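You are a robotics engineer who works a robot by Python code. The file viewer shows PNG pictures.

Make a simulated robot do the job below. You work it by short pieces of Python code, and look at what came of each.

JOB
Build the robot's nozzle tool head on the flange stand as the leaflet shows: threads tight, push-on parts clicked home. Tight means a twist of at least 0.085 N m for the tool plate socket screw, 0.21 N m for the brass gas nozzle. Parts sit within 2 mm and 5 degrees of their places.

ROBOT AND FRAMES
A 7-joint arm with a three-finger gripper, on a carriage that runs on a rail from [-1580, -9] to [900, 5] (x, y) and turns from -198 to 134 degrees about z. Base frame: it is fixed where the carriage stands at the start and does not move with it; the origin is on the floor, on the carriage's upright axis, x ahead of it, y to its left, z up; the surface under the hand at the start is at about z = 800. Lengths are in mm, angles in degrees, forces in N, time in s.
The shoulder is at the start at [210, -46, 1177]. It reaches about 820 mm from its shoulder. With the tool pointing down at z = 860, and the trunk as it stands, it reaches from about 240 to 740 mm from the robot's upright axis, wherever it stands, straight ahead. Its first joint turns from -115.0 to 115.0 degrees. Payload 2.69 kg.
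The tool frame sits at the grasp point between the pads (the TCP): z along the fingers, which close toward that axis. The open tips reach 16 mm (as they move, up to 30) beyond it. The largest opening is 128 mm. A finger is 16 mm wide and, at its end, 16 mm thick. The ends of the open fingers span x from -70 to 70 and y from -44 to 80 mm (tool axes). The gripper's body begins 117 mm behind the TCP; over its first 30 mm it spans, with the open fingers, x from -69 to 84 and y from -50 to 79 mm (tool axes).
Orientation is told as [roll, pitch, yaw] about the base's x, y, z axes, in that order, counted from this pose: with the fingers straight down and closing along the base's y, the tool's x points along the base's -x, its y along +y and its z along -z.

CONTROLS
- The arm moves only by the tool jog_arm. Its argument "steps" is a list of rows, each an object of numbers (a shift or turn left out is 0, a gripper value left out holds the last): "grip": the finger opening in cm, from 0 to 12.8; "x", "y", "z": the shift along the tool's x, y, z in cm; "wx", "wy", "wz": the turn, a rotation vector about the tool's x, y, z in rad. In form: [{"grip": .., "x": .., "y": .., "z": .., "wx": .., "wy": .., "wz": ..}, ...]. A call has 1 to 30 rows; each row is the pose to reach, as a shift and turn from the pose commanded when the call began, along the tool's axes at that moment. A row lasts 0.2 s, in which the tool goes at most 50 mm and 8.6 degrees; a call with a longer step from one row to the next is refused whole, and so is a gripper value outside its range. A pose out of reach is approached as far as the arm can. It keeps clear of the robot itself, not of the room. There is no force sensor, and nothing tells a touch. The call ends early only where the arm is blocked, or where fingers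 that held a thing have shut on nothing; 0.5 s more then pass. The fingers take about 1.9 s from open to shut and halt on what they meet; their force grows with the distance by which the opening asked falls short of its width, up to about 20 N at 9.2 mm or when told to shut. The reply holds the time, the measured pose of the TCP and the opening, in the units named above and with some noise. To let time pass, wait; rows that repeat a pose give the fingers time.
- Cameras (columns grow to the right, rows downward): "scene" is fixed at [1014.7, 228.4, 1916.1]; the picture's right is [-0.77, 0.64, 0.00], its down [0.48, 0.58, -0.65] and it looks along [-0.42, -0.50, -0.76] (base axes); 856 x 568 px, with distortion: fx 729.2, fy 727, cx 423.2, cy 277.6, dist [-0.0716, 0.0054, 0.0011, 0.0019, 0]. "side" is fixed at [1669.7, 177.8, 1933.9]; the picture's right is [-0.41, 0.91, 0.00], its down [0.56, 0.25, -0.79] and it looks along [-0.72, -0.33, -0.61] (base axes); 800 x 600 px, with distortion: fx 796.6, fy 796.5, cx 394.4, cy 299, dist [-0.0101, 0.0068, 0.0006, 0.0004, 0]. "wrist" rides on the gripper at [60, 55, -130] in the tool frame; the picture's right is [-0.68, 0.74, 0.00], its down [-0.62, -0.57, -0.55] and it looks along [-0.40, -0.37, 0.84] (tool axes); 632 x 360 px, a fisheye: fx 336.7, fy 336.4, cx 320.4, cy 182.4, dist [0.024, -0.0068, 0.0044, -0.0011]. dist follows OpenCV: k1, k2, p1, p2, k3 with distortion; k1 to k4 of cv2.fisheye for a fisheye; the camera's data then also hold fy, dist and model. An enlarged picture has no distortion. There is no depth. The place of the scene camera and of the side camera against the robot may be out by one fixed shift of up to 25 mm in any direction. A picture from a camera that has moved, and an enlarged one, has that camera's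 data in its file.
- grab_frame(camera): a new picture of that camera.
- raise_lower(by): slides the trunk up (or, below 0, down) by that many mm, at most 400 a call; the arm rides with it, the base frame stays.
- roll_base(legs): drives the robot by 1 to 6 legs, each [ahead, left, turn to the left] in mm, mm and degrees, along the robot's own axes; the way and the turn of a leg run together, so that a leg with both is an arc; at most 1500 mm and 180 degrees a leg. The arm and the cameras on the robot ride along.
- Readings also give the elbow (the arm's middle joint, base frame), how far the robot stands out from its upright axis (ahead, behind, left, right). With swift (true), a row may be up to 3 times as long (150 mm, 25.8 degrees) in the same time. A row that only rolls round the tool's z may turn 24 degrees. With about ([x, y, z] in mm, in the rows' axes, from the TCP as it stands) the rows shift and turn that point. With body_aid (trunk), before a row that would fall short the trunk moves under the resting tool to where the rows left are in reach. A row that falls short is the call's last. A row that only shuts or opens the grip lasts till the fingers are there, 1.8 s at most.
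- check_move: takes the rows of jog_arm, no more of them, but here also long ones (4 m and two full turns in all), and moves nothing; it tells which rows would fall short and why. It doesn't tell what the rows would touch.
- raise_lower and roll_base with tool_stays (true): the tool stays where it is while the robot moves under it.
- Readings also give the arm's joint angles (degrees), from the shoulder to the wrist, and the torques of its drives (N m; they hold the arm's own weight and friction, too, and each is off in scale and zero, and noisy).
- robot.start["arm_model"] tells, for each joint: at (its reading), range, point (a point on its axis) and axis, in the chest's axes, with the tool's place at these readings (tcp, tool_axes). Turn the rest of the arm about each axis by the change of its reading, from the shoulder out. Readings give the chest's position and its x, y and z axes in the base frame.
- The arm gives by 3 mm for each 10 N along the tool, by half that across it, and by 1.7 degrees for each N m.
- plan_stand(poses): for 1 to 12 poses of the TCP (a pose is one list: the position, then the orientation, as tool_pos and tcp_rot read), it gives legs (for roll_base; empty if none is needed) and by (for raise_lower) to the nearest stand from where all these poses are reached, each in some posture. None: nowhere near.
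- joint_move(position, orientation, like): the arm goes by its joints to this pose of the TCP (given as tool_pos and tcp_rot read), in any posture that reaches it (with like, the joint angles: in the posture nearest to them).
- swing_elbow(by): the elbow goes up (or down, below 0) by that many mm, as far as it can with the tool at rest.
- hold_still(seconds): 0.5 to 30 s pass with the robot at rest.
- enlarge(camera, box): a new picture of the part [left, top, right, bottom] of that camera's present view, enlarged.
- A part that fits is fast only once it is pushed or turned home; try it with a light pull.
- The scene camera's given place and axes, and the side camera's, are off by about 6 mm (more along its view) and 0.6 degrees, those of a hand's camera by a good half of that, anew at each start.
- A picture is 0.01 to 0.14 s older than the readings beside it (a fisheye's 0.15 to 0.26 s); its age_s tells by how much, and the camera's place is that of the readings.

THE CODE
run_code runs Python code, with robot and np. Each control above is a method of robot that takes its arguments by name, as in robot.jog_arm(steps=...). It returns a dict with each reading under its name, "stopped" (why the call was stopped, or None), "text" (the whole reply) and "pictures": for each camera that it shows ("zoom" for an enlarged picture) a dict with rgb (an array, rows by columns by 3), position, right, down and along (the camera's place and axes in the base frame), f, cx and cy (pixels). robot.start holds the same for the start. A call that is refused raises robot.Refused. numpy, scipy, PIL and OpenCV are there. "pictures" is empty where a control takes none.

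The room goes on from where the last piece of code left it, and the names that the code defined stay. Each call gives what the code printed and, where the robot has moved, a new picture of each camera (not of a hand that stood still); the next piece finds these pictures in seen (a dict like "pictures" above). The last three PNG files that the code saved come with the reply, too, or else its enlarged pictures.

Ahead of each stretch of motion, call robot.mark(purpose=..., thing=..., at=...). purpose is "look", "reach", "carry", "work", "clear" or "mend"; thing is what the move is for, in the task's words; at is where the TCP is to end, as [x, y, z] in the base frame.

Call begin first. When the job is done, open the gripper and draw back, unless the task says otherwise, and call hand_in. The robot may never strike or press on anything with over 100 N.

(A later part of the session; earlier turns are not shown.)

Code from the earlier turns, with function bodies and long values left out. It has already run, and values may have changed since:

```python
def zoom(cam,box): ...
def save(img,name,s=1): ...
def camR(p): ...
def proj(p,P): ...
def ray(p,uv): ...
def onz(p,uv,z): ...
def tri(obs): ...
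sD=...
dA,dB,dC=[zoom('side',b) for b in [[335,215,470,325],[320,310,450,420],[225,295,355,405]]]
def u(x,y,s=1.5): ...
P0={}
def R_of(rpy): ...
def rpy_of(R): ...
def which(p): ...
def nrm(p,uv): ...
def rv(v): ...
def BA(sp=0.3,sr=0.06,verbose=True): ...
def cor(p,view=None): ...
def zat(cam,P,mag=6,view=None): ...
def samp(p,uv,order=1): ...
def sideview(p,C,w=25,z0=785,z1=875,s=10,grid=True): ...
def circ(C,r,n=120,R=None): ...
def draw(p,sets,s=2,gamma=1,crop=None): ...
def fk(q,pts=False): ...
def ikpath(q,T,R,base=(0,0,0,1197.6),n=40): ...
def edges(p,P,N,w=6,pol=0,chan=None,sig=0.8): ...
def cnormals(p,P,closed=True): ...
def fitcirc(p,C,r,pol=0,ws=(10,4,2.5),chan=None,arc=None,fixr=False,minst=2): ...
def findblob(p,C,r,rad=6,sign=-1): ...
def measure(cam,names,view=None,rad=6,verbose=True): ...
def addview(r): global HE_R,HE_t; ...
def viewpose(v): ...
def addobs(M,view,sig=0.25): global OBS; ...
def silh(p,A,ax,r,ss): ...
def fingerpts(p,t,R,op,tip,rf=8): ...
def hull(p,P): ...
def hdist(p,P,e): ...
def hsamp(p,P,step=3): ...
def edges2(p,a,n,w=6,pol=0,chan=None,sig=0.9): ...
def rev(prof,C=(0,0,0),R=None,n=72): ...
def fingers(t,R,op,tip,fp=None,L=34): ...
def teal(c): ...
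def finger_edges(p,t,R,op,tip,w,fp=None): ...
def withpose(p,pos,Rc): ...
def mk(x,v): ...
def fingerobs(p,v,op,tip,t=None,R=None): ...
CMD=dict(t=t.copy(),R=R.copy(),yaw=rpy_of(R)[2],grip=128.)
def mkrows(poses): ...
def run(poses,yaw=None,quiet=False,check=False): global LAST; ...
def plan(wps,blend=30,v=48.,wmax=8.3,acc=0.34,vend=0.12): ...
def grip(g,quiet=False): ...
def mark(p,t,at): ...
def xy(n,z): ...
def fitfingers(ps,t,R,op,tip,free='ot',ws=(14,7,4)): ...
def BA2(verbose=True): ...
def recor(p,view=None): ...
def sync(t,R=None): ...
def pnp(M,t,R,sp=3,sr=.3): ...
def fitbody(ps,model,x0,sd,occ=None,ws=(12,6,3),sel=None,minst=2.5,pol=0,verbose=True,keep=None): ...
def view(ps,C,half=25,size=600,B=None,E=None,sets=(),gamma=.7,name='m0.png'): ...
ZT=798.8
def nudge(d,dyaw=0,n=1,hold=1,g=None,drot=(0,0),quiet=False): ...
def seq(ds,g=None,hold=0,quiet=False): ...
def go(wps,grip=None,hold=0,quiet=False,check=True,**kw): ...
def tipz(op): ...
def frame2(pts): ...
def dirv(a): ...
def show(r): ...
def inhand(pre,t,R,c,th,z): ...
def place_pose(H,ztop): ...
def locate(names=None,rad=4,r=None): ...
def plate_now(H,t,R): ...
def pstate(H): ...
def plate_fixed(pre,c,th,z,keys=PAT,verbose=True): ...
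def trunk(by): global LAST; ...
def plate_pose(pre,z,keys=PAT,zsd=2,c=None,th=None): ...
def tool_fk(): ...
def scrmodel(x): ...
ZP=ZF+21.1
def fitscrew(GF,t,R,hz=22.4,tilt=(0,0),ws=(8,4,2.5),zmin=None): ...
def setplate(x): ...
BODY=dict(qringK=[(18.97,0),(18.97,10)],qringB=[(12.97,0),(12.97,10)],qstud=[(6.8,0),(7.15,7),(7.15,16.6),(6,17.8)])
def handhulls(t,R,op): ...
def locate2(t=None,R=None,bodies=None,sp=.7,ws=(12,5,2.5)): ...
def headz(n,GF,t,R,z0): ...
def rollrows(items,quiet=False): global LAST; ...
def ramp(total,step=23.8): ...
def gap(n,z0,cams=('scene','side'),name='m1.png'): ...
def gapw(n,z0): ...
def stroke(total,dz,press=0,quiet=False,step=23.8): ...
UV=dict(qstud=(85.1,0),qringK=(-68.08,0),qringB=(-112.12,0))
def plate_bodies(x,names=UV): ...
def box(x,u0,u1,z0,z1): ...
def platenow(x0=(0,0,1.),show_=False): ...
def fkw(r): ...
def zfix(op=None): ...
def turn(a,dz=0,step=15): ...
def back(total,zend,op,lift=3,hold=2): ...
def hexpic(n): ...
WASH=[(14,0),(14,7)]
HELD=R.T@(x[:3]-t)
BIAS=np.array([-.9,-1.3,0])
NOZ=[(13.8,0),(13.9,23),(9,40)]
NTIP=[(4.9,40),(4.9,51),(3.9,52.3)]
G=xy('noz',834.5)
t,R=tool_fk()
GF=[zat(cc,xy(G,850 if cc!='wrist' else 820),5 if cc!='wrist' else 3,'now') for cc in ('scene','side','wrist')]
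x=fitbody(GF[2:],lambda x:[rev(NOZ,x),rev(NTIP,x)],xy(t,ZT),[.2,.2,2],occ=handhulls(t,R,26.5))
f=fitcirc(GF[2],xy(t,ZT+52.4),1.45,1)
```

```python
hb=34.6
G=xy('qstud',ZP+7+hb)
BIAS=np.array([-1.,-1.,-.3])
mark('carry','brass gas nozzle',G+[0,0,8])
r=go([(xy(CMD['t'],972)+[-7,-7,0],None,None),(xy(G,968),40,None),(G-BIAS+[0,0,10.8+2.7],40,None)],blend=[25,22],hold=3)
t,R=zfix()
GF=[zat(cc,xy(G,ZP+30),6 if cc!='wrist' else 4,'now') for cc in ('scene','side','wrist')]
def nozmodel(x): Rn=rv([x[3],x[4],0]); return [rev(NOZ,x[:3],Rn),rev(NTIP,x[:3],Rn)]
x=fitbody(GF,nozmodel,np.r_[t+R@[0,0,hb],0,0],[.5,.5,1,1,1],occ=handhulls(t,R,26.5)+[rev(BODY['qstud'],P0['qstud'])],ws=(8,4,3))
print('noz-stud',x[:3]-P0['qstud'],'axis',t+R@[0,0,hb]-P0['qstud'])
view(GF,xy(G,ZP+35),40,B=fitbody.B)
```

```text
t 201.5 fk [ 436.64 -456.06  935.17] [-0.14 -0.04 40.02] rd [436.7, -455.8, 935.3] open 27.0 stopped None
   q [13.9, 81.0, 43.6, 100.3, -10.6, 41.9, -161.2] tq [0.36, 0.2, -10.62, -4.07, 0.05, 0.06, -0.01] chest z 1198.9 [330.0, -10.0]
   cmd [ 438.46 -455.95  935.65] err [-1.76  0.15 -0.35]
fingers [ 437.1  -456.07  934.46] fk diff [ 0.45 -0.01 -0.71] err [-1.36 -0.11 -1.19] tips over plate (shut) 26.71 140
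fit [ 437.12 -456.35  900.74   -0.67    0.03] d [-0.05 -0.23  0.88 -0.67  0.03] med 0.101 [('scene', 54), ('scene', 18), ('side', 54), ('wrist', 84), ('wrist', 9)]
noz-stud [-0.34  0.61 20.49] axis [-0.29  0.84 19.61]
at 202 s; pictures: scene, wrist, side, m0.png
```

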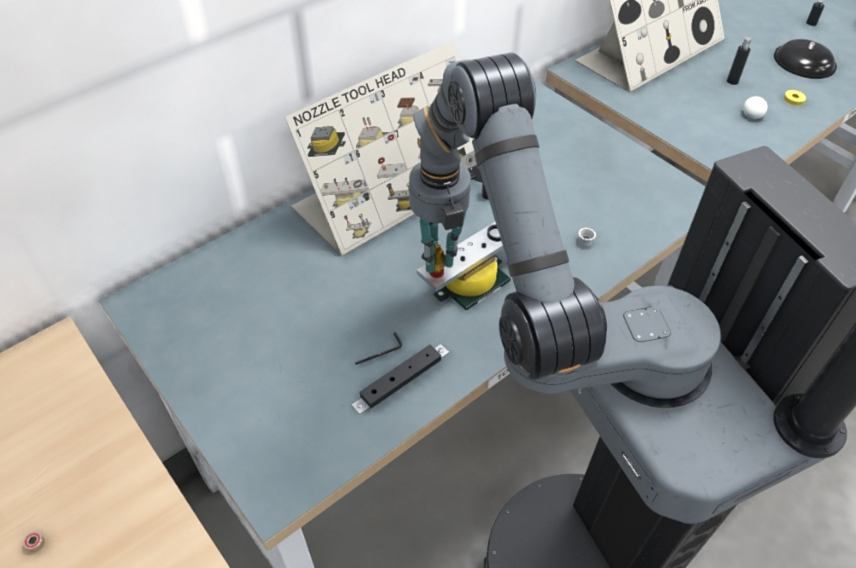

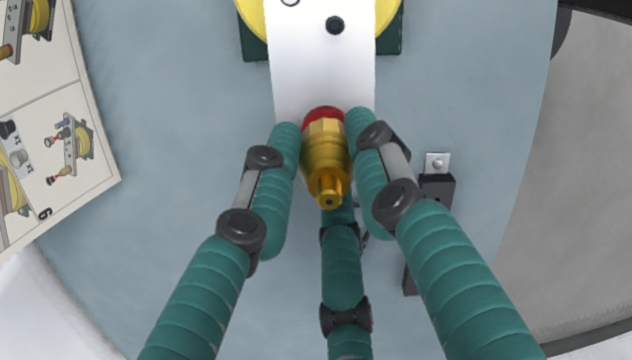

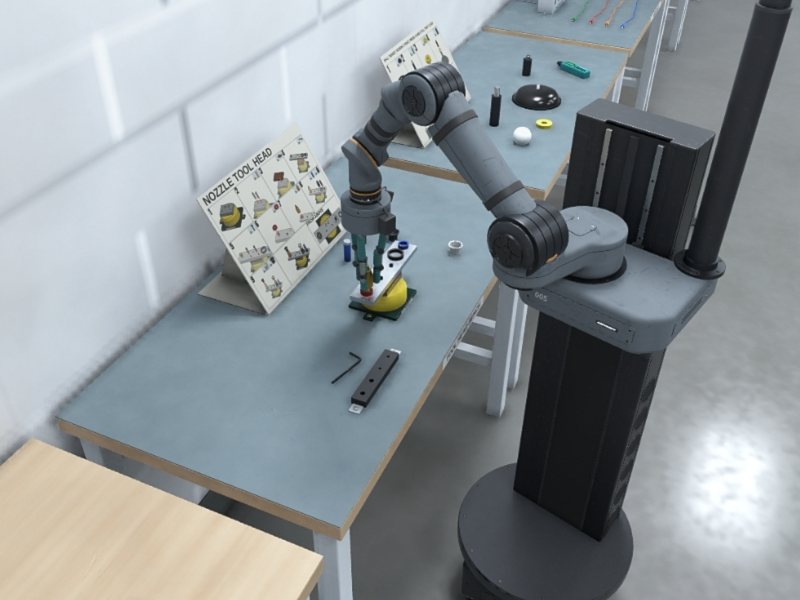

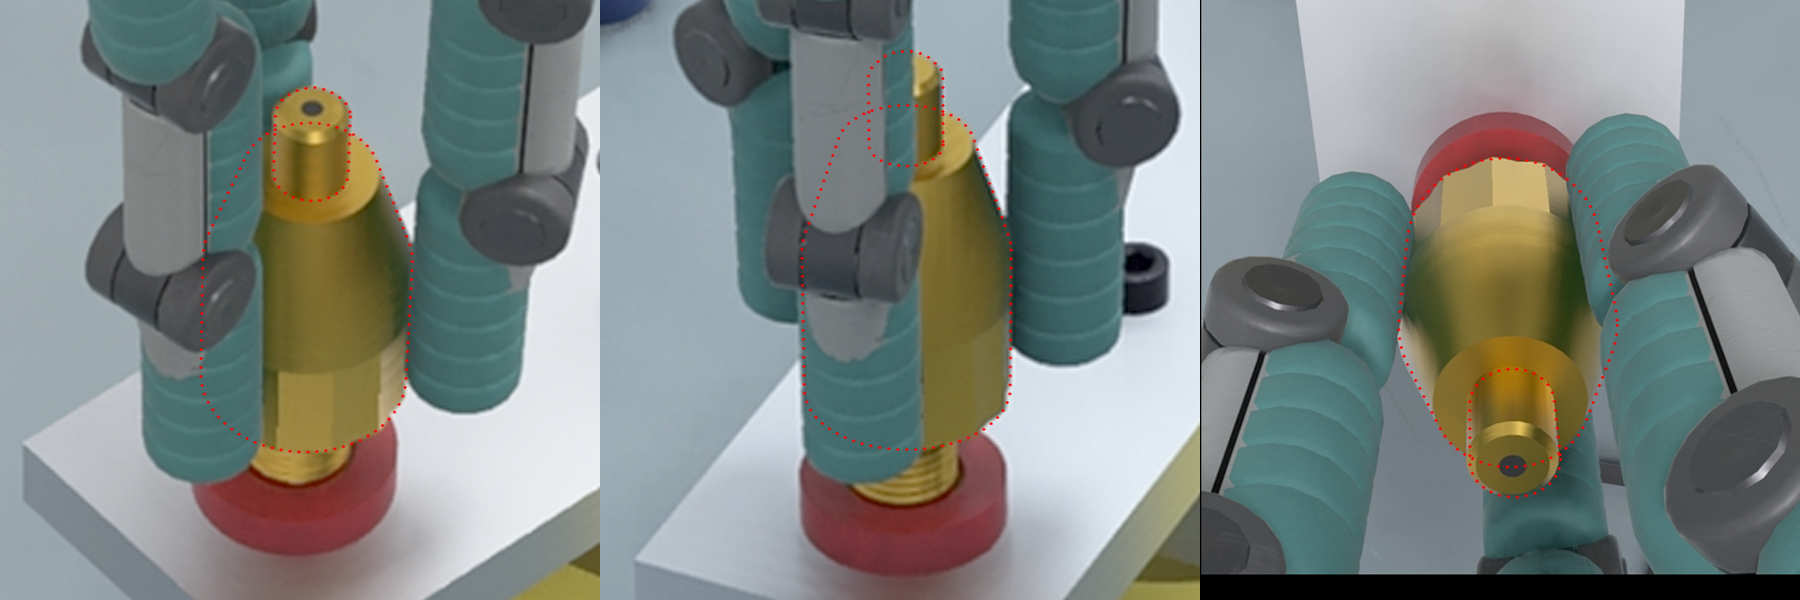

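```python
r=seq([(.15,-.35,-2),(.15,-.35,-3.5),(.15,-.35,-5),(.15,-.35,-7)],hold=2)
def nozstate(z0,name='m0.png'):
    t,R=zfix(); op=LAST['opening']
    GF=[zat(cc,P0['qstud']+[0,0,30],6,'now') for cc in ('scene','side')]
    x=fitbody(GF,nozmodel,np.r_[P0['qstud']+[0,0,z0],0,0],[.15,.15,3,.3,.3],occ=handhulls(t,R,op)+[rev(WASH,P0['qstud'])],ws=(14,8,4,3),verbose=False)
    print('noz',x[:3]-P0['qstud'],x[3:],sum(len(e[2]) for e in fitbody.E))
    view(GF,P0['qstud']+[0,0,32],40,B=fitbody.B,name=name); return x[2]-ZP
zn=nozstate(15)
```

```text
t 202.8 fk [ 436.85 -456.79  927.96] [-0.08 -0.07 39.95] rd [436.2, -456.4, 927.6] open 27.0 stopped None
   q [13.9, 80.9, 44.7, 100.1, -10.4, 40.9, -160.7] tq [-0.71, -0.09, -11.06, -4.18, 0.4, -0.13, 0.0] chest z 1198.9 [330.0, -10.0]
   cmd [ 438.61 -456.3   928.65] err [-2.41 -0.1  -1.05]
fingers [ 437.6  -456.88  927.36] fk diff [ 0.75 -0.09 -0.6 ] err [-1.01 -0.58 -1.29] tips over plate (shut) 19.61 137
noz [-0.23 -0.32 12.95] [-0.55  0.31] 92
at 203 s; pictures: scene, wrist, side, m0.png
```

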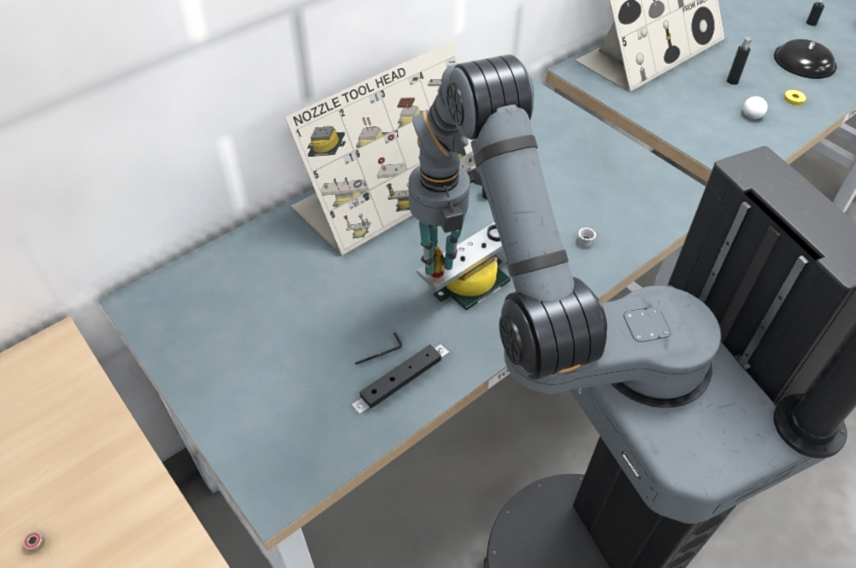

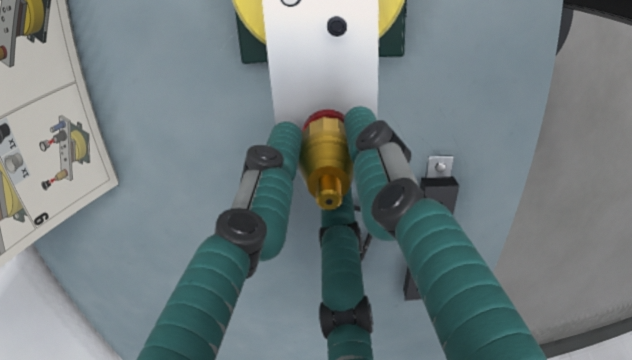

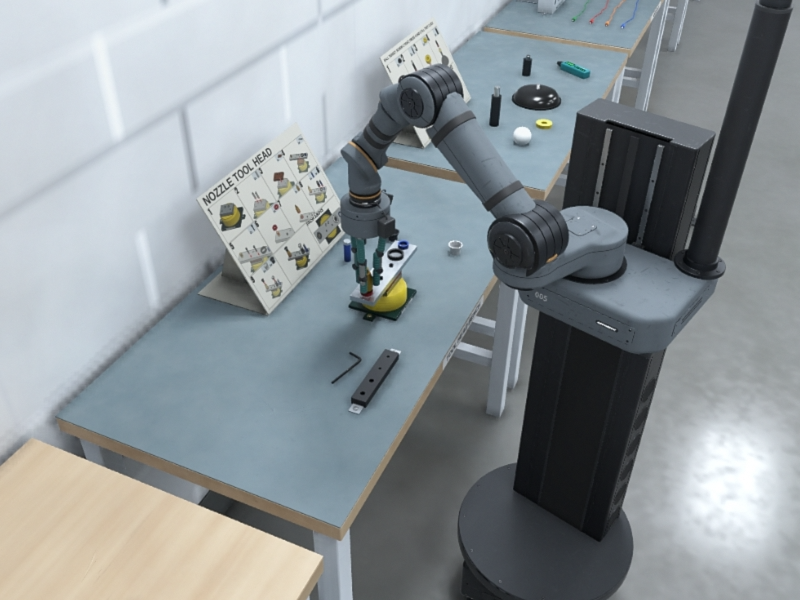

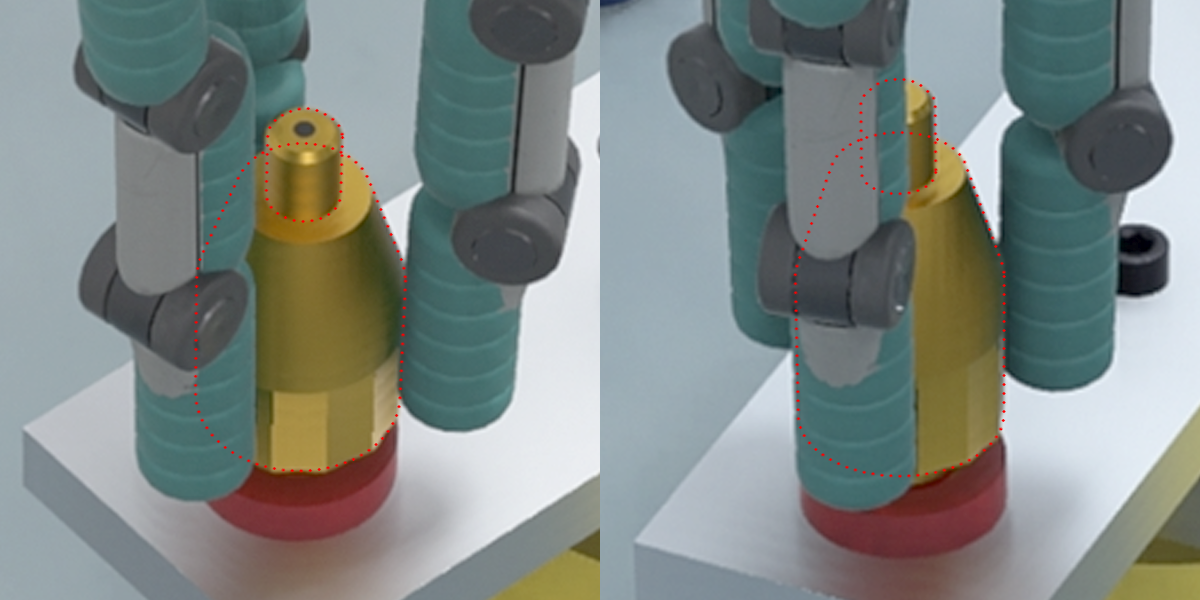

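```python
mark('work','brass gas nozzle',xy('qstud',921.5))
A=ramp(330)
r=rollrows([(0,(0,0,-2),None)]+[(a,(0,0,-2-1.4*a/330),None) for a in A])
zn=nozstate(11.7)
```

```text
t 206.6 fk [ 437.96 -457.6   925.86] [-0.11 -0.08 69.66] rd [436.5, -456.7, 926.9] open 27.0 stopped None
   q [-3.1, 97.8, 52.3, 83.2, -13.6, 52.0, 166.6] tq [-0.91, -0.66, -9.93, -4.51, 0.88, -0.35, 0.1] chest z 1198.5 [0.0, -340.0]
fingers [ 437.38 -457.16  925.69] fk diff [-0.58  0.45 -0.16] err [-1.23 -0.86  0.44] tips over plate (shut) 17.94 177
noz [ 0.03 -0.21 11.9 ] [-0.05 -0.18] 56
at 207 s; pictures: scene, wrist, side, m0.png
```

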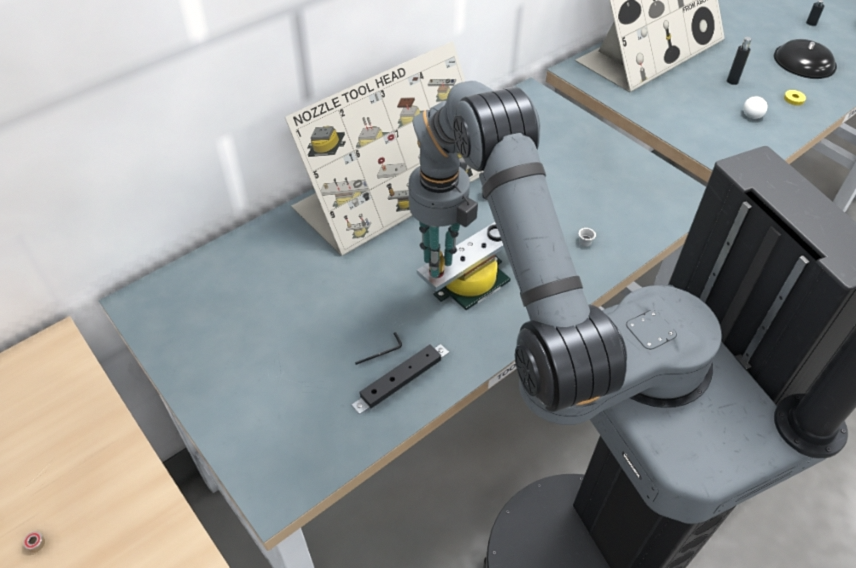

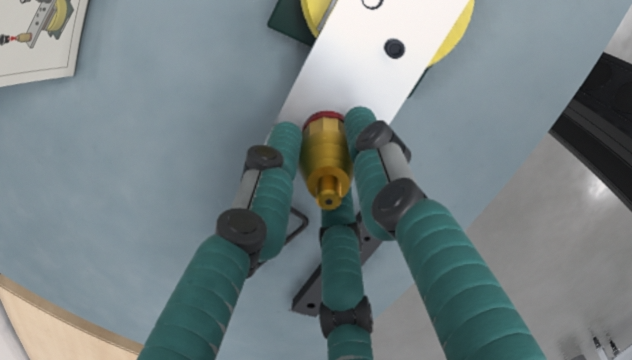

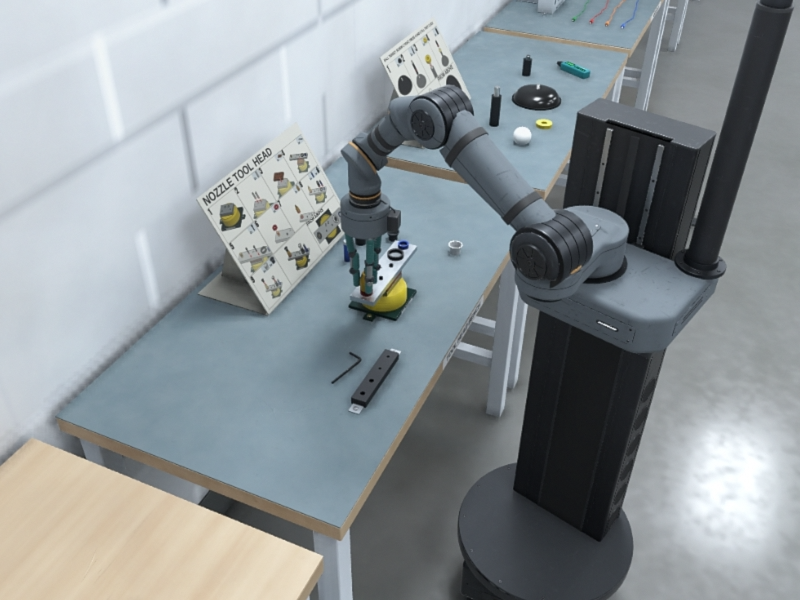

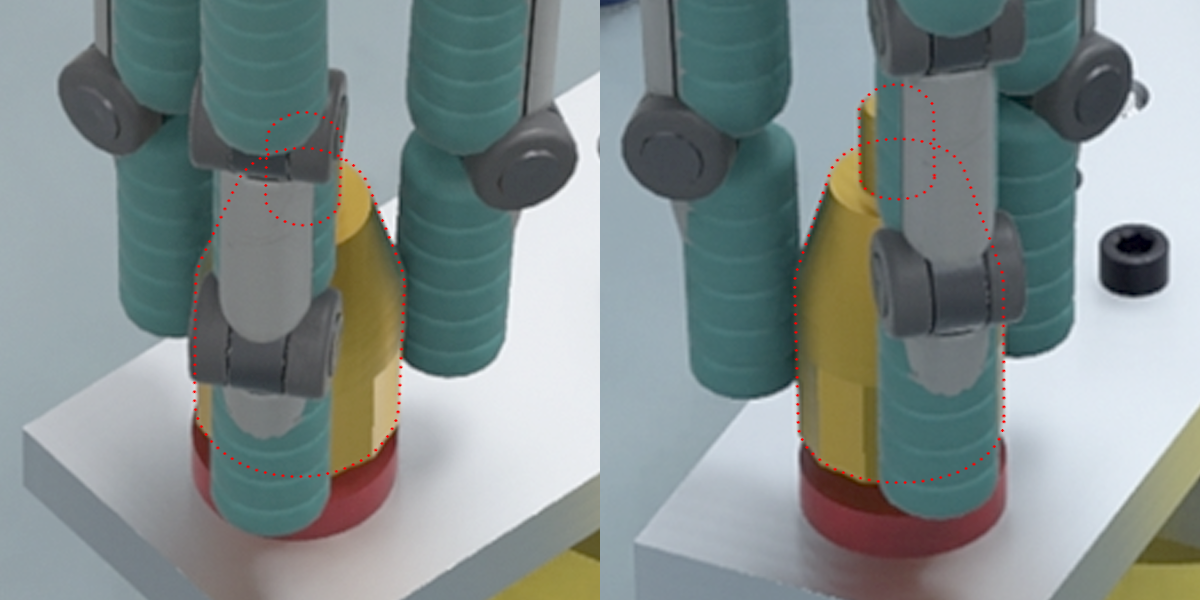

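```python
def back2(total,dz,op):
    A=ramp(total); return rollrows([(0,(0,0,0),op)]+[(-a,(0,0,dz*a/total),None) for a in A],True)
back2(330,.8,37); zn=nozstate(11.7)
for k in range(3):
    if zn<8.55: break
    stroke(330,-1.4); back2(330,0,37); z2=nozstate(zn-1.37)
    if abs(zn-z2-1.37)>.6: zn=z2; print('unexpected'); break
    zn=z2
x=platenow((0,.5,0))
```

```text
fingers [ 438.11 -456.72  925.05] fk diff [ 0.81 -0.03  0.63] err [-0.5  -0.42 -1.  ] tips over plate (shut) 17.30 178
noz [-0.18 -0.39 11.59] [-0.62  0.2 ] 170
t 214.6 fk [ 437.48 -456.76  923.67] [-0.16  0.02 69.98] rd [436.2, -457.6, 923.4] open 27.0 stopped None
   q [-1.7, 96.6, 51.1, 85.1, -13.2, 51.0, 166.3] tq [-0.49, -0.39, -9.94, -3.11, 0.09, 0.6, 0.1] chest z 1194.7 [0.0, -340.0]
fingers [ 437.51 -458.44  923.76] fk diff [ 0.41 -0.33 -0.73] err [-1.1  -2.14 -0.89] tips over plate (shut) 16.01 183
noz [-0.29 -0.41 10.21] [-0.54  0.35] 177
t 222.7 fk [ 437.12 -457.12  923.  ] [ 0.08  0.15 69.81] rd [436.8, -457.1, 922.9] open 27.4 stopped None
   q [-3.2, 97.9, 52.4, 83.6, -13.6, 51.1, 166.9] tq [-1.38, -0.51, -10.01, -3.33, 0.86, 0.36, 0.06] chest z 1198.8 [0.0, -340.0]
fingers [ 438.81 -456.62  922.26] fk diff [ 0.61 -0.14 -0.49] err [ 0.2  -0.32 -0.99] tips over plate (shut) 14.51 182
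noz [-0.37 -0.52  8.85] [-0.77  0.47] 161
t 230.7 fk [ 438.25 -457.61  921.42] [-0.13  0.04 69.54] rd [436.9, -457.1, 921.1] open 27.0 stopped None
   q [-2.6, 97.3, 52.2, 84.0, -13.3, 51.0, 167.0] tq [-1.54, -1.1, -10.29, -3.74, 1.1, 0.34, 0.08] chest z 1197.0 [0.0, -340.0]
fingers [ 438.7  -456.49  922.57] fk diff [ 0.4   0.2  -0.34] err [ 0.09 -0.19  0.72] tips over plate (shut) 14.82 183
noz [-0.34 -0.48  7.46] [-0.66  0.43] 158
plate [-0.05  2.61  1.7 ]
at 235 s; pictures: scene, wrist, side, m0.png
```

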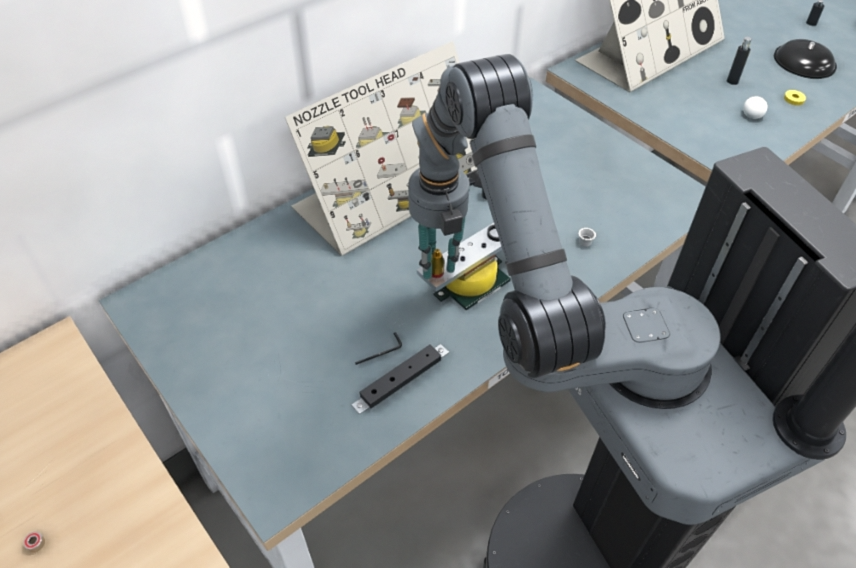

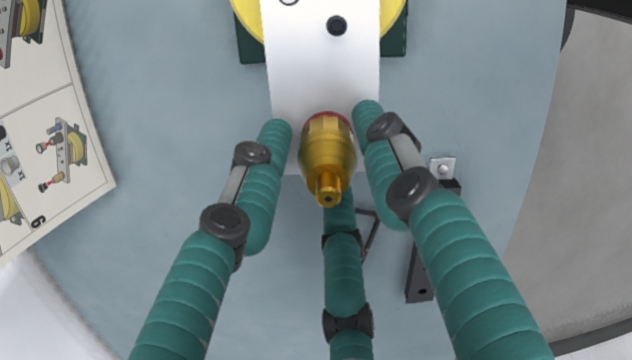

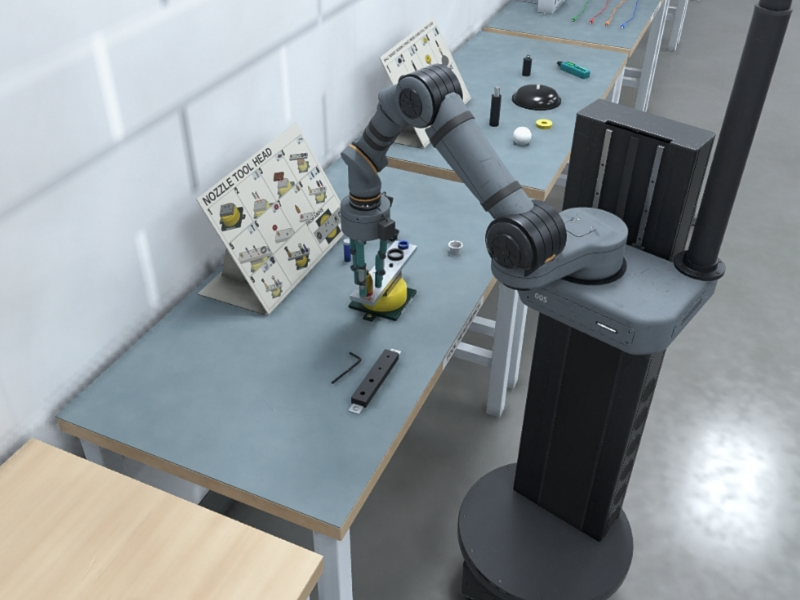

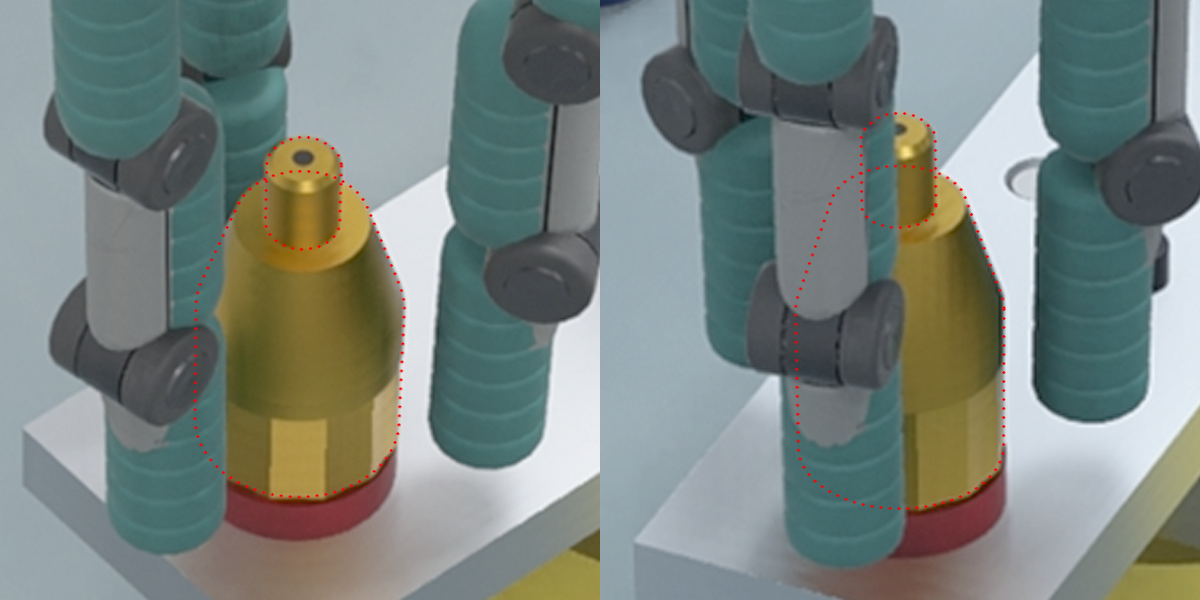

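```python
BODY.pop('qstud'); UV.pop('qstud')
HEX=[]
def nozpic():
    t,R=tool_fk(); p=zat('wrist',t+R@[0,0,24],6,'now'); HEX.append(p['rgb'][100:400,166:466])
r=stroke(105,-.5); nozpic()
for k in range(8):
    r=turn(12,step=4); nozpic()
    if r['joint torques'][6]>.36: break
save(np.hstack(HEX[-6:]),'m0.png')
```

```text
t 236.9 fk [ 437.2  -457.38  922.56] [ -0.06   0.08 -65.37] rd [436.7, -456.5, 921.4] open 27.3 stopped None
   q [8.6, 86.2, 47.5, 95.1, -11.5, 43.5, -55.8] tq [-1.8, -0.58, -8.69, -2.77, 0.69, 0.49, 0.06] chest z 1198.8 [230.0, -120.0]
t 237.8 fk [ 437.53 -456.82  922.17] [  0.     0.19 -77.28] rd [436.7, -456.5, 921.4] open 27.3 stopped None
   q [8.1, 86.7, 47.8, 94.6, -11.6, 43.9, -44.0] tq [-1.22, -0.36, -9.29, -3.82, 0.49, 0.31, 0.1] chest z 1198.8 [220.0, -130.0]
t 238.7 fk [ 437.11 -457.05  920.99] [ -0.36   0.03 -89.09] rd [436.9, -456.6, 921.1] open 27.3 stopped None
   q [6.0, 88.7, 48.3, 92.9, -12.3, 45.0, -32.1] tq [-1.01, -0.46, -9.11, -3.44, 0.87, 0.58, 0.28] chest z 1195.6 [200.0, -140.0]
t 239.5 fk [ 437.16 -456.52  920.56] [  -0.36    0.18 -100.28] rd [437.6, -457.4, 920.9] open 27.3 stopped None
   q [5.7, 89.0, 48.6, 92.4, -12.5, 45.5, -21.0] tq [-1.29, -0.75, -9.37, -3.3, 0.89, 0.59, 0.35] chest z 1195.6 [190.0, -150.0]
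t 240.5 fk [ 437.7  -456.92  920.48] [   0.03    0.08 -111.95] rd [437.4, -457.3, 920.9] open 28.0 stopped None
   q [5.3, 89.6, 48.8, 92.0, -11.9, 45.7, -10.1] tq [-1.0, -0.21, -10.42, -3.51, 1.27, 0.24, 0.47] chest z 1195.6 [180.0, -170.0]
at 240 s; pictures: scene, wrist, side, m0.png
```

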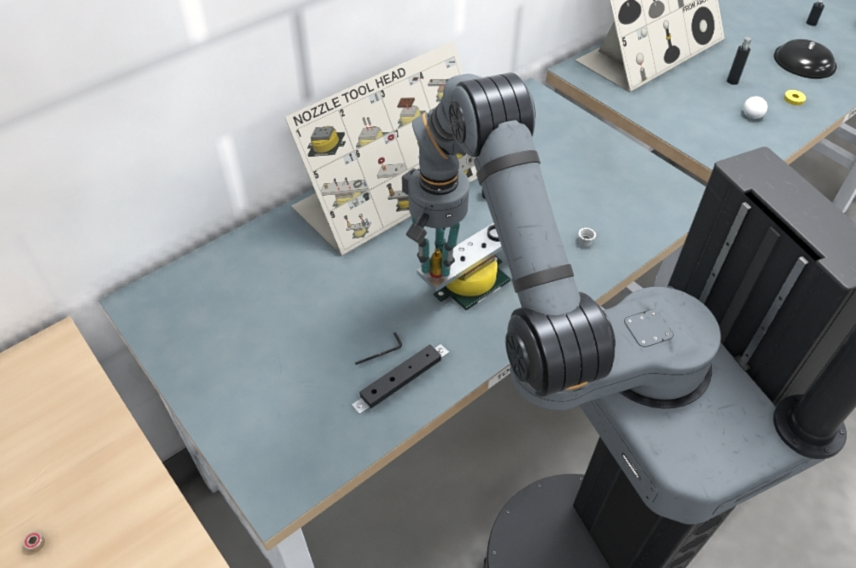

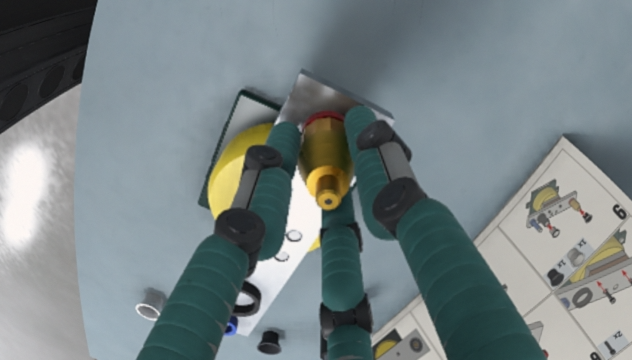

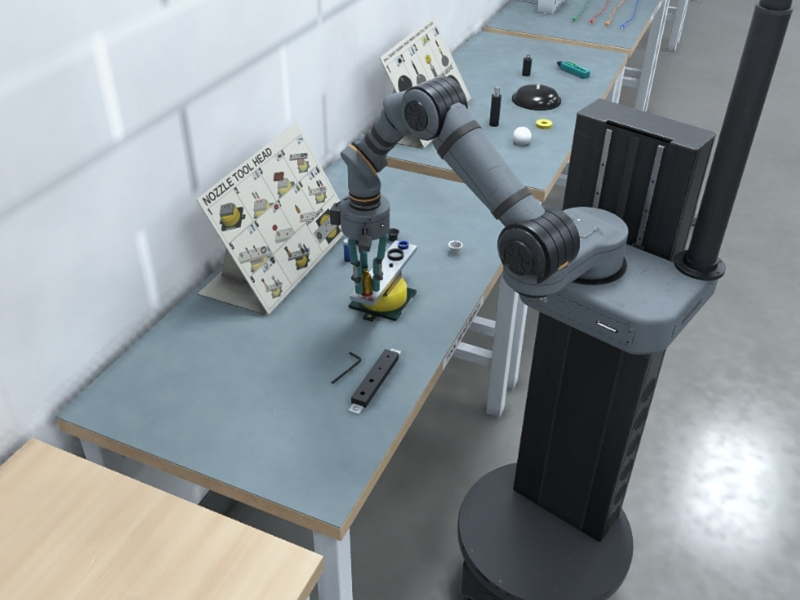

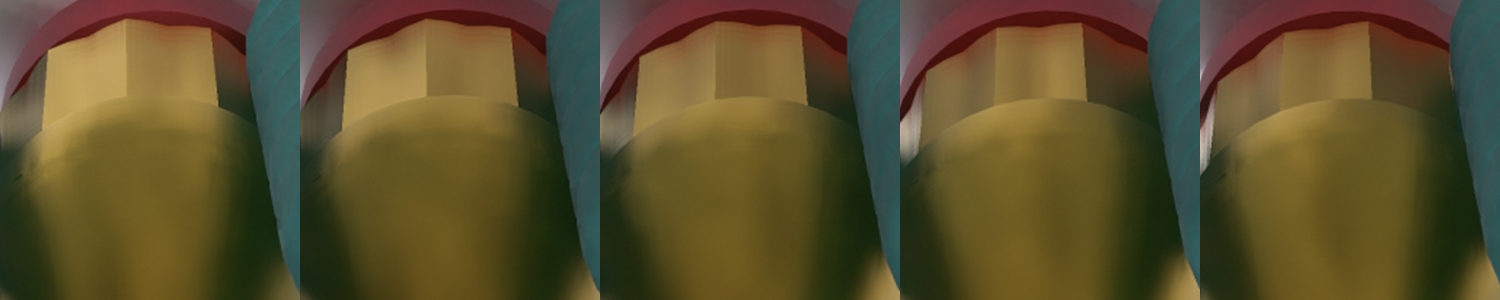

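```python
print('leaflet corner',tri([(cor(sD),u(507,48)),(cor(dA),u(192,75))]))
BLUE=[(8,0),(8.9,1),(8.9,57.5),(8,58.5)]
G=xy('blue',852.5)
mark('reach','blue cylinder',G)
r=grip(36,True)
r=go([(xy(CMD['t'],1000),None,None),(xy(G-BIAS,935),-113,32),(G-BIAS,-113,None)],blend=[22,35],hold=3)
t,R=locate2()
GF=[zat(cc,xy(G,830),6 if cc!='wrist' else 3.5,'now') for cc in ('scene','side','wrist')]
x=fitbody(GF[2:],lambda x:[rev(BLUE,xy(x,ZT))],G[:2],[3,3],occ=handhulls(t,R,32))
print('blue - axis',xy(x,825)-(t+R@[0,0,28]),'err',t-CMD['t'])
view(GF,xy(G,835),50,B=fitbody.B)
```

```text
leaflet corner (array([  93.61, -667.14,  805.13]), array([0.25, 0.25]))
t 244.3 fk [ 241.42 -606.46  852.28] [  -0.09    0.06 -113.06] rd [241.7, -606.2, 852.4] open 32.4 stopped None
   q [57.3, 45.7, 76.8, 45.5, -18.7, 67.8, -23.7] tq [-0.37, 0.27, -13.1, -4.71, 0.09, 0.06, 0.04] chest z 1195.6 [200.0, -160.0]
   cmd [ 242.39 -605.7   852.8 ] err [-0.69 -0.5  -0.4 ]
loc [ 241.59 -606.66  853.08] [  -0.09    0.08 -113.  ] d [ 0.16 -0.2   0.81  0.01 -0.01  0.05] med 0.024 [('qringK', 138), ('qringB', 152)]
fit [ 241.2  -607.08] d [-0.19 -0.39] med 0.091 [('wrist', 178)]
blue - axis [-0.36 -0.48 -0.08] err [-0.8  -0.96  0.28]
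at 244 s; pictures: scene, wrist, side, m0.png
```

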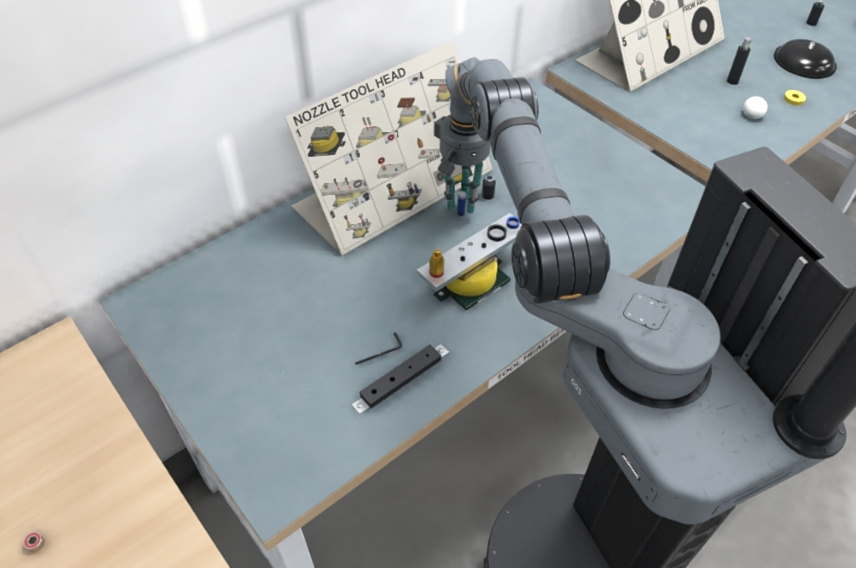

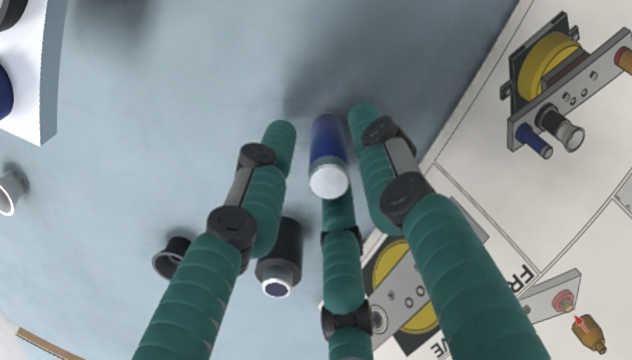

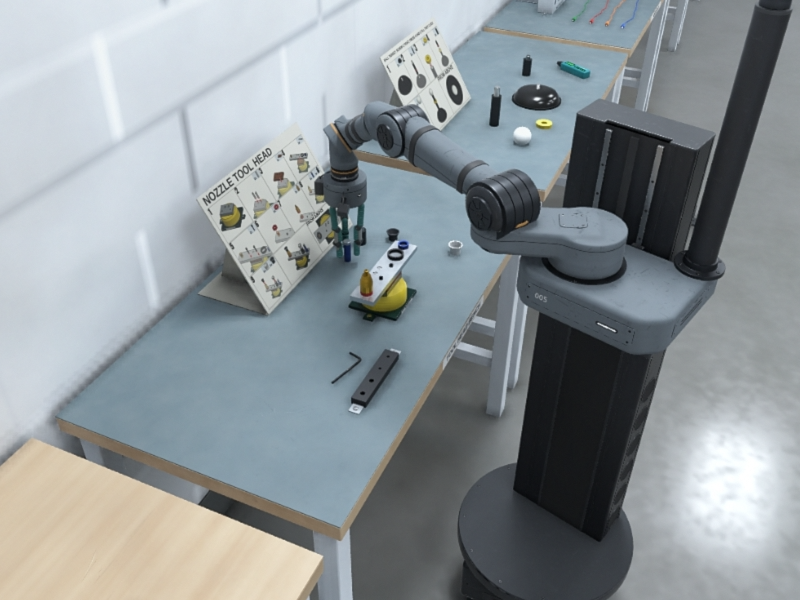

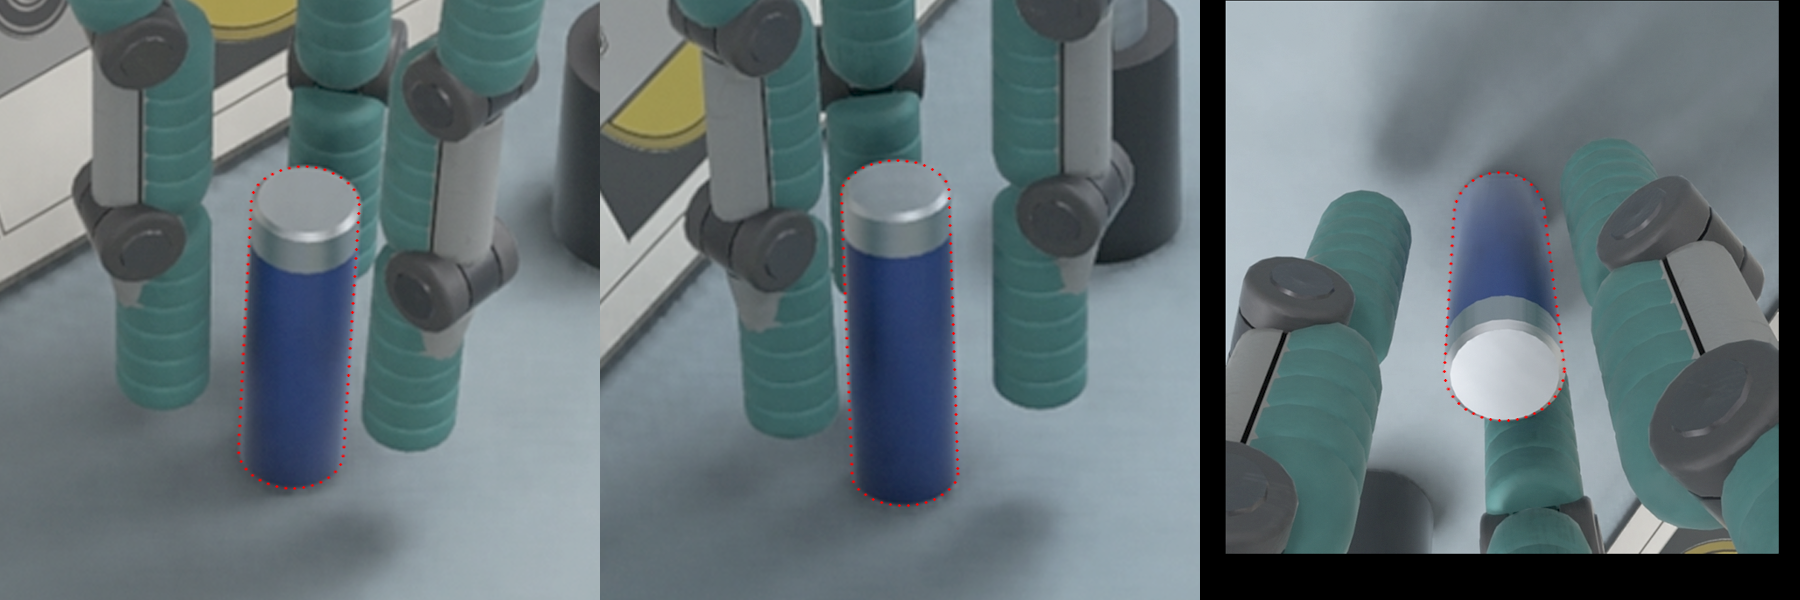

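```python
import inspect
mark('reach','blue cylinder (push-on part)',CMD['t'])
r=grip(0)
t,R=tool_fk()
ps=[zat(c,P0['blue']+[0,0,-25],5 if c!='wrist' else 3,'now') for c in ('scene','side','wrist')]
view(ps,P0['blue']+[0,0,-25],half=55,size=600)
```

```text
t 245.3 fk [ 241.68 -605.69  850.86] [  -0.11    0.18 -113.01] rd [240.9, -606.0, 851.5] open 17.7 stopped None
   q [57.3, 45.7, 77.0, 45.5, -18.7, 67.7, -23.7] tq [-0.08, 0.2, -13.02, -5.01, 0.05, 0.05, 0.02] chest z 1195.6 [200.0, -160.0]
   cmd [ 242.39 -605.7   852.8 ] err [-1.49 -0.3  -1.3 ]
at 245 s; pictures: scene, wrist, side, m0.png
```

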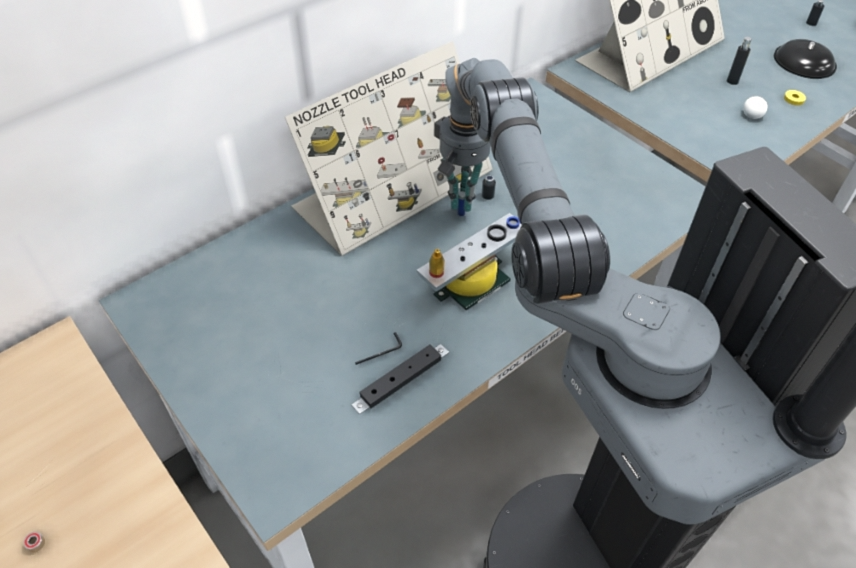

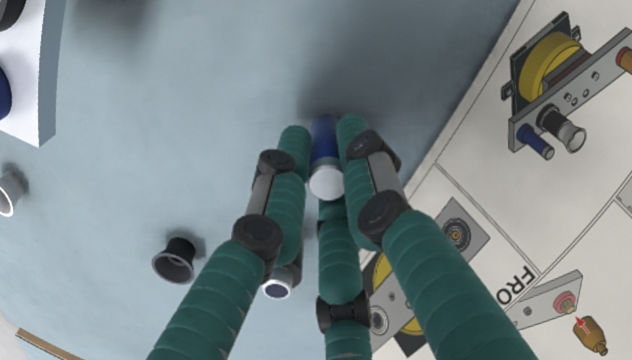

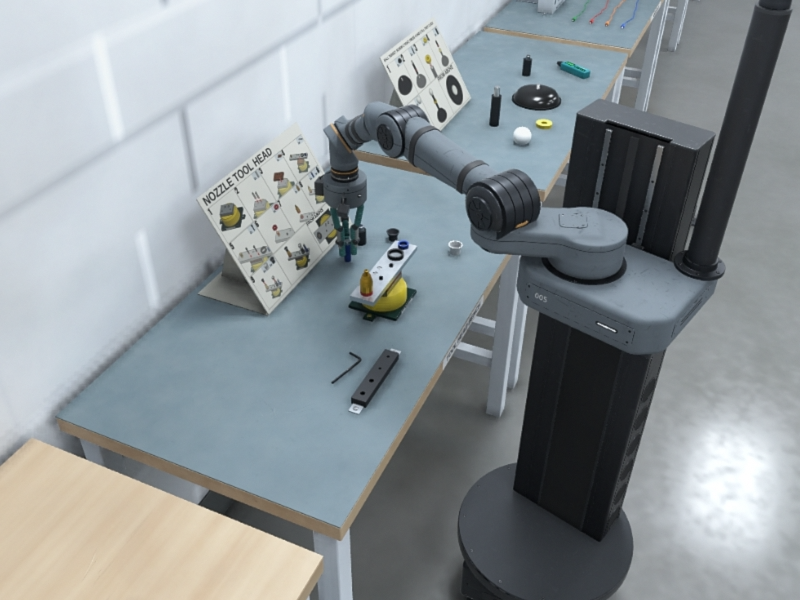

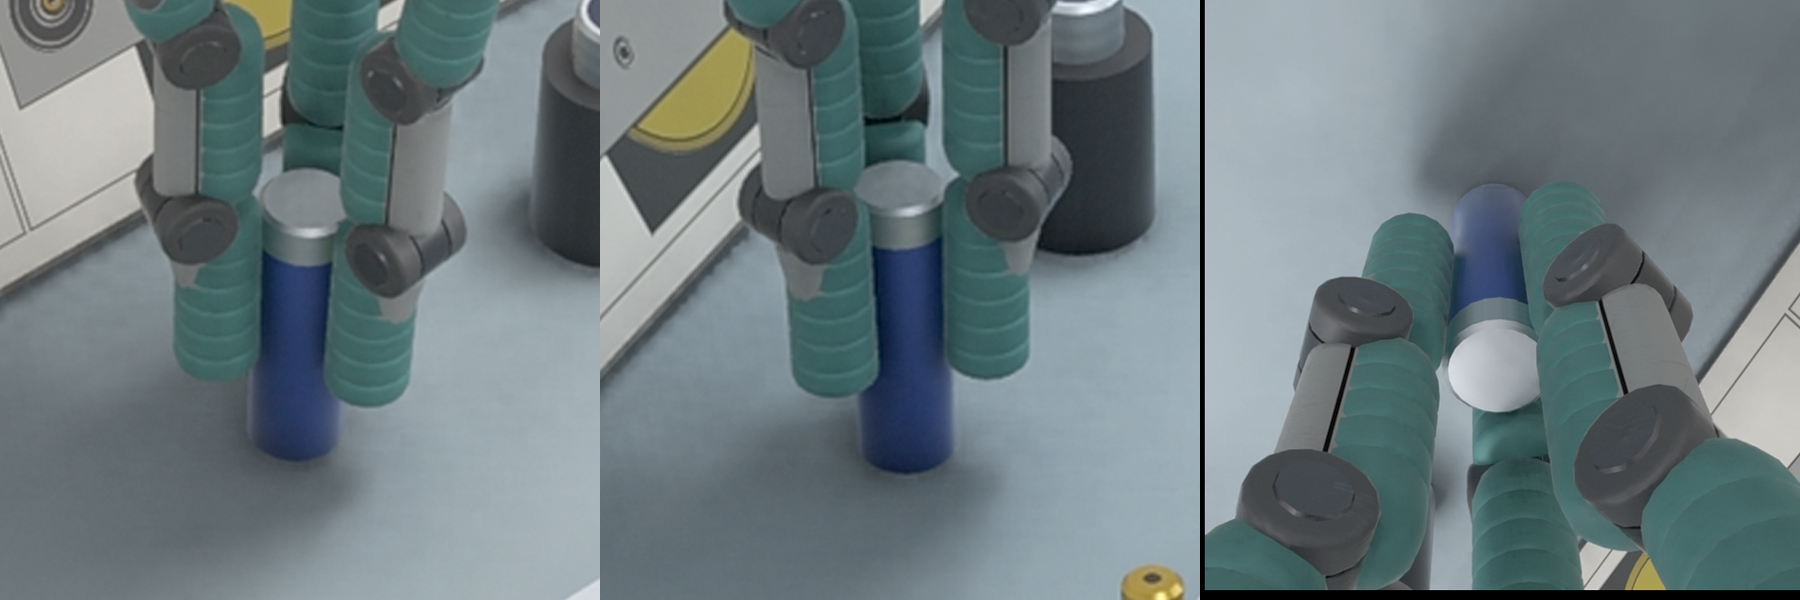

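```python
pw=zoom('wrist',[490,0,632,170]); save(pw,'leaf_final.png')
pw0=zat('wrist',P0['blue']+[0,0,-25],4,'now'); t0b,R0b=tool_fk()
tgt=xy('qringB',949.0)-BIAS
mark('carry','blue cylinder (push-on part)',xy('qringB',934))
r=go([(xy(CMD['t'],972),None,None),(xy(tgt,972),None,None),(tgt,None,None)],blend=[55,20],hold=3)
t,R=tool_fk()
C=xy('qringB',893)
ps=[zat(c,C,6 if c!='wrist' else 4,'now') for c in ('scene','side','wrist')]
view(ps,C,half=35,size=600)
```

```text
t 247.8 fk [ 240.75 -457.31  947.87] [  -0.1     0.11 -113.15] rd [241.1, -457.6, 947.4] open 17.7 stopped None
   q [30.8, 86.2, 51.5, 78.6, -15.8, 58.4, -34.6] tq [0.09, 0.22, -11.62, -4.38, 0.04, 0.07, 0.04] chest z 1200.1 [210.0, -140.0]
   cmd [ 241.24 -457.32  949.3 ] err [-0.14 -0.28 -1.9 ]
at 248 s; pictures: scene, wrist, side, leaf_final.png, m0.png
```

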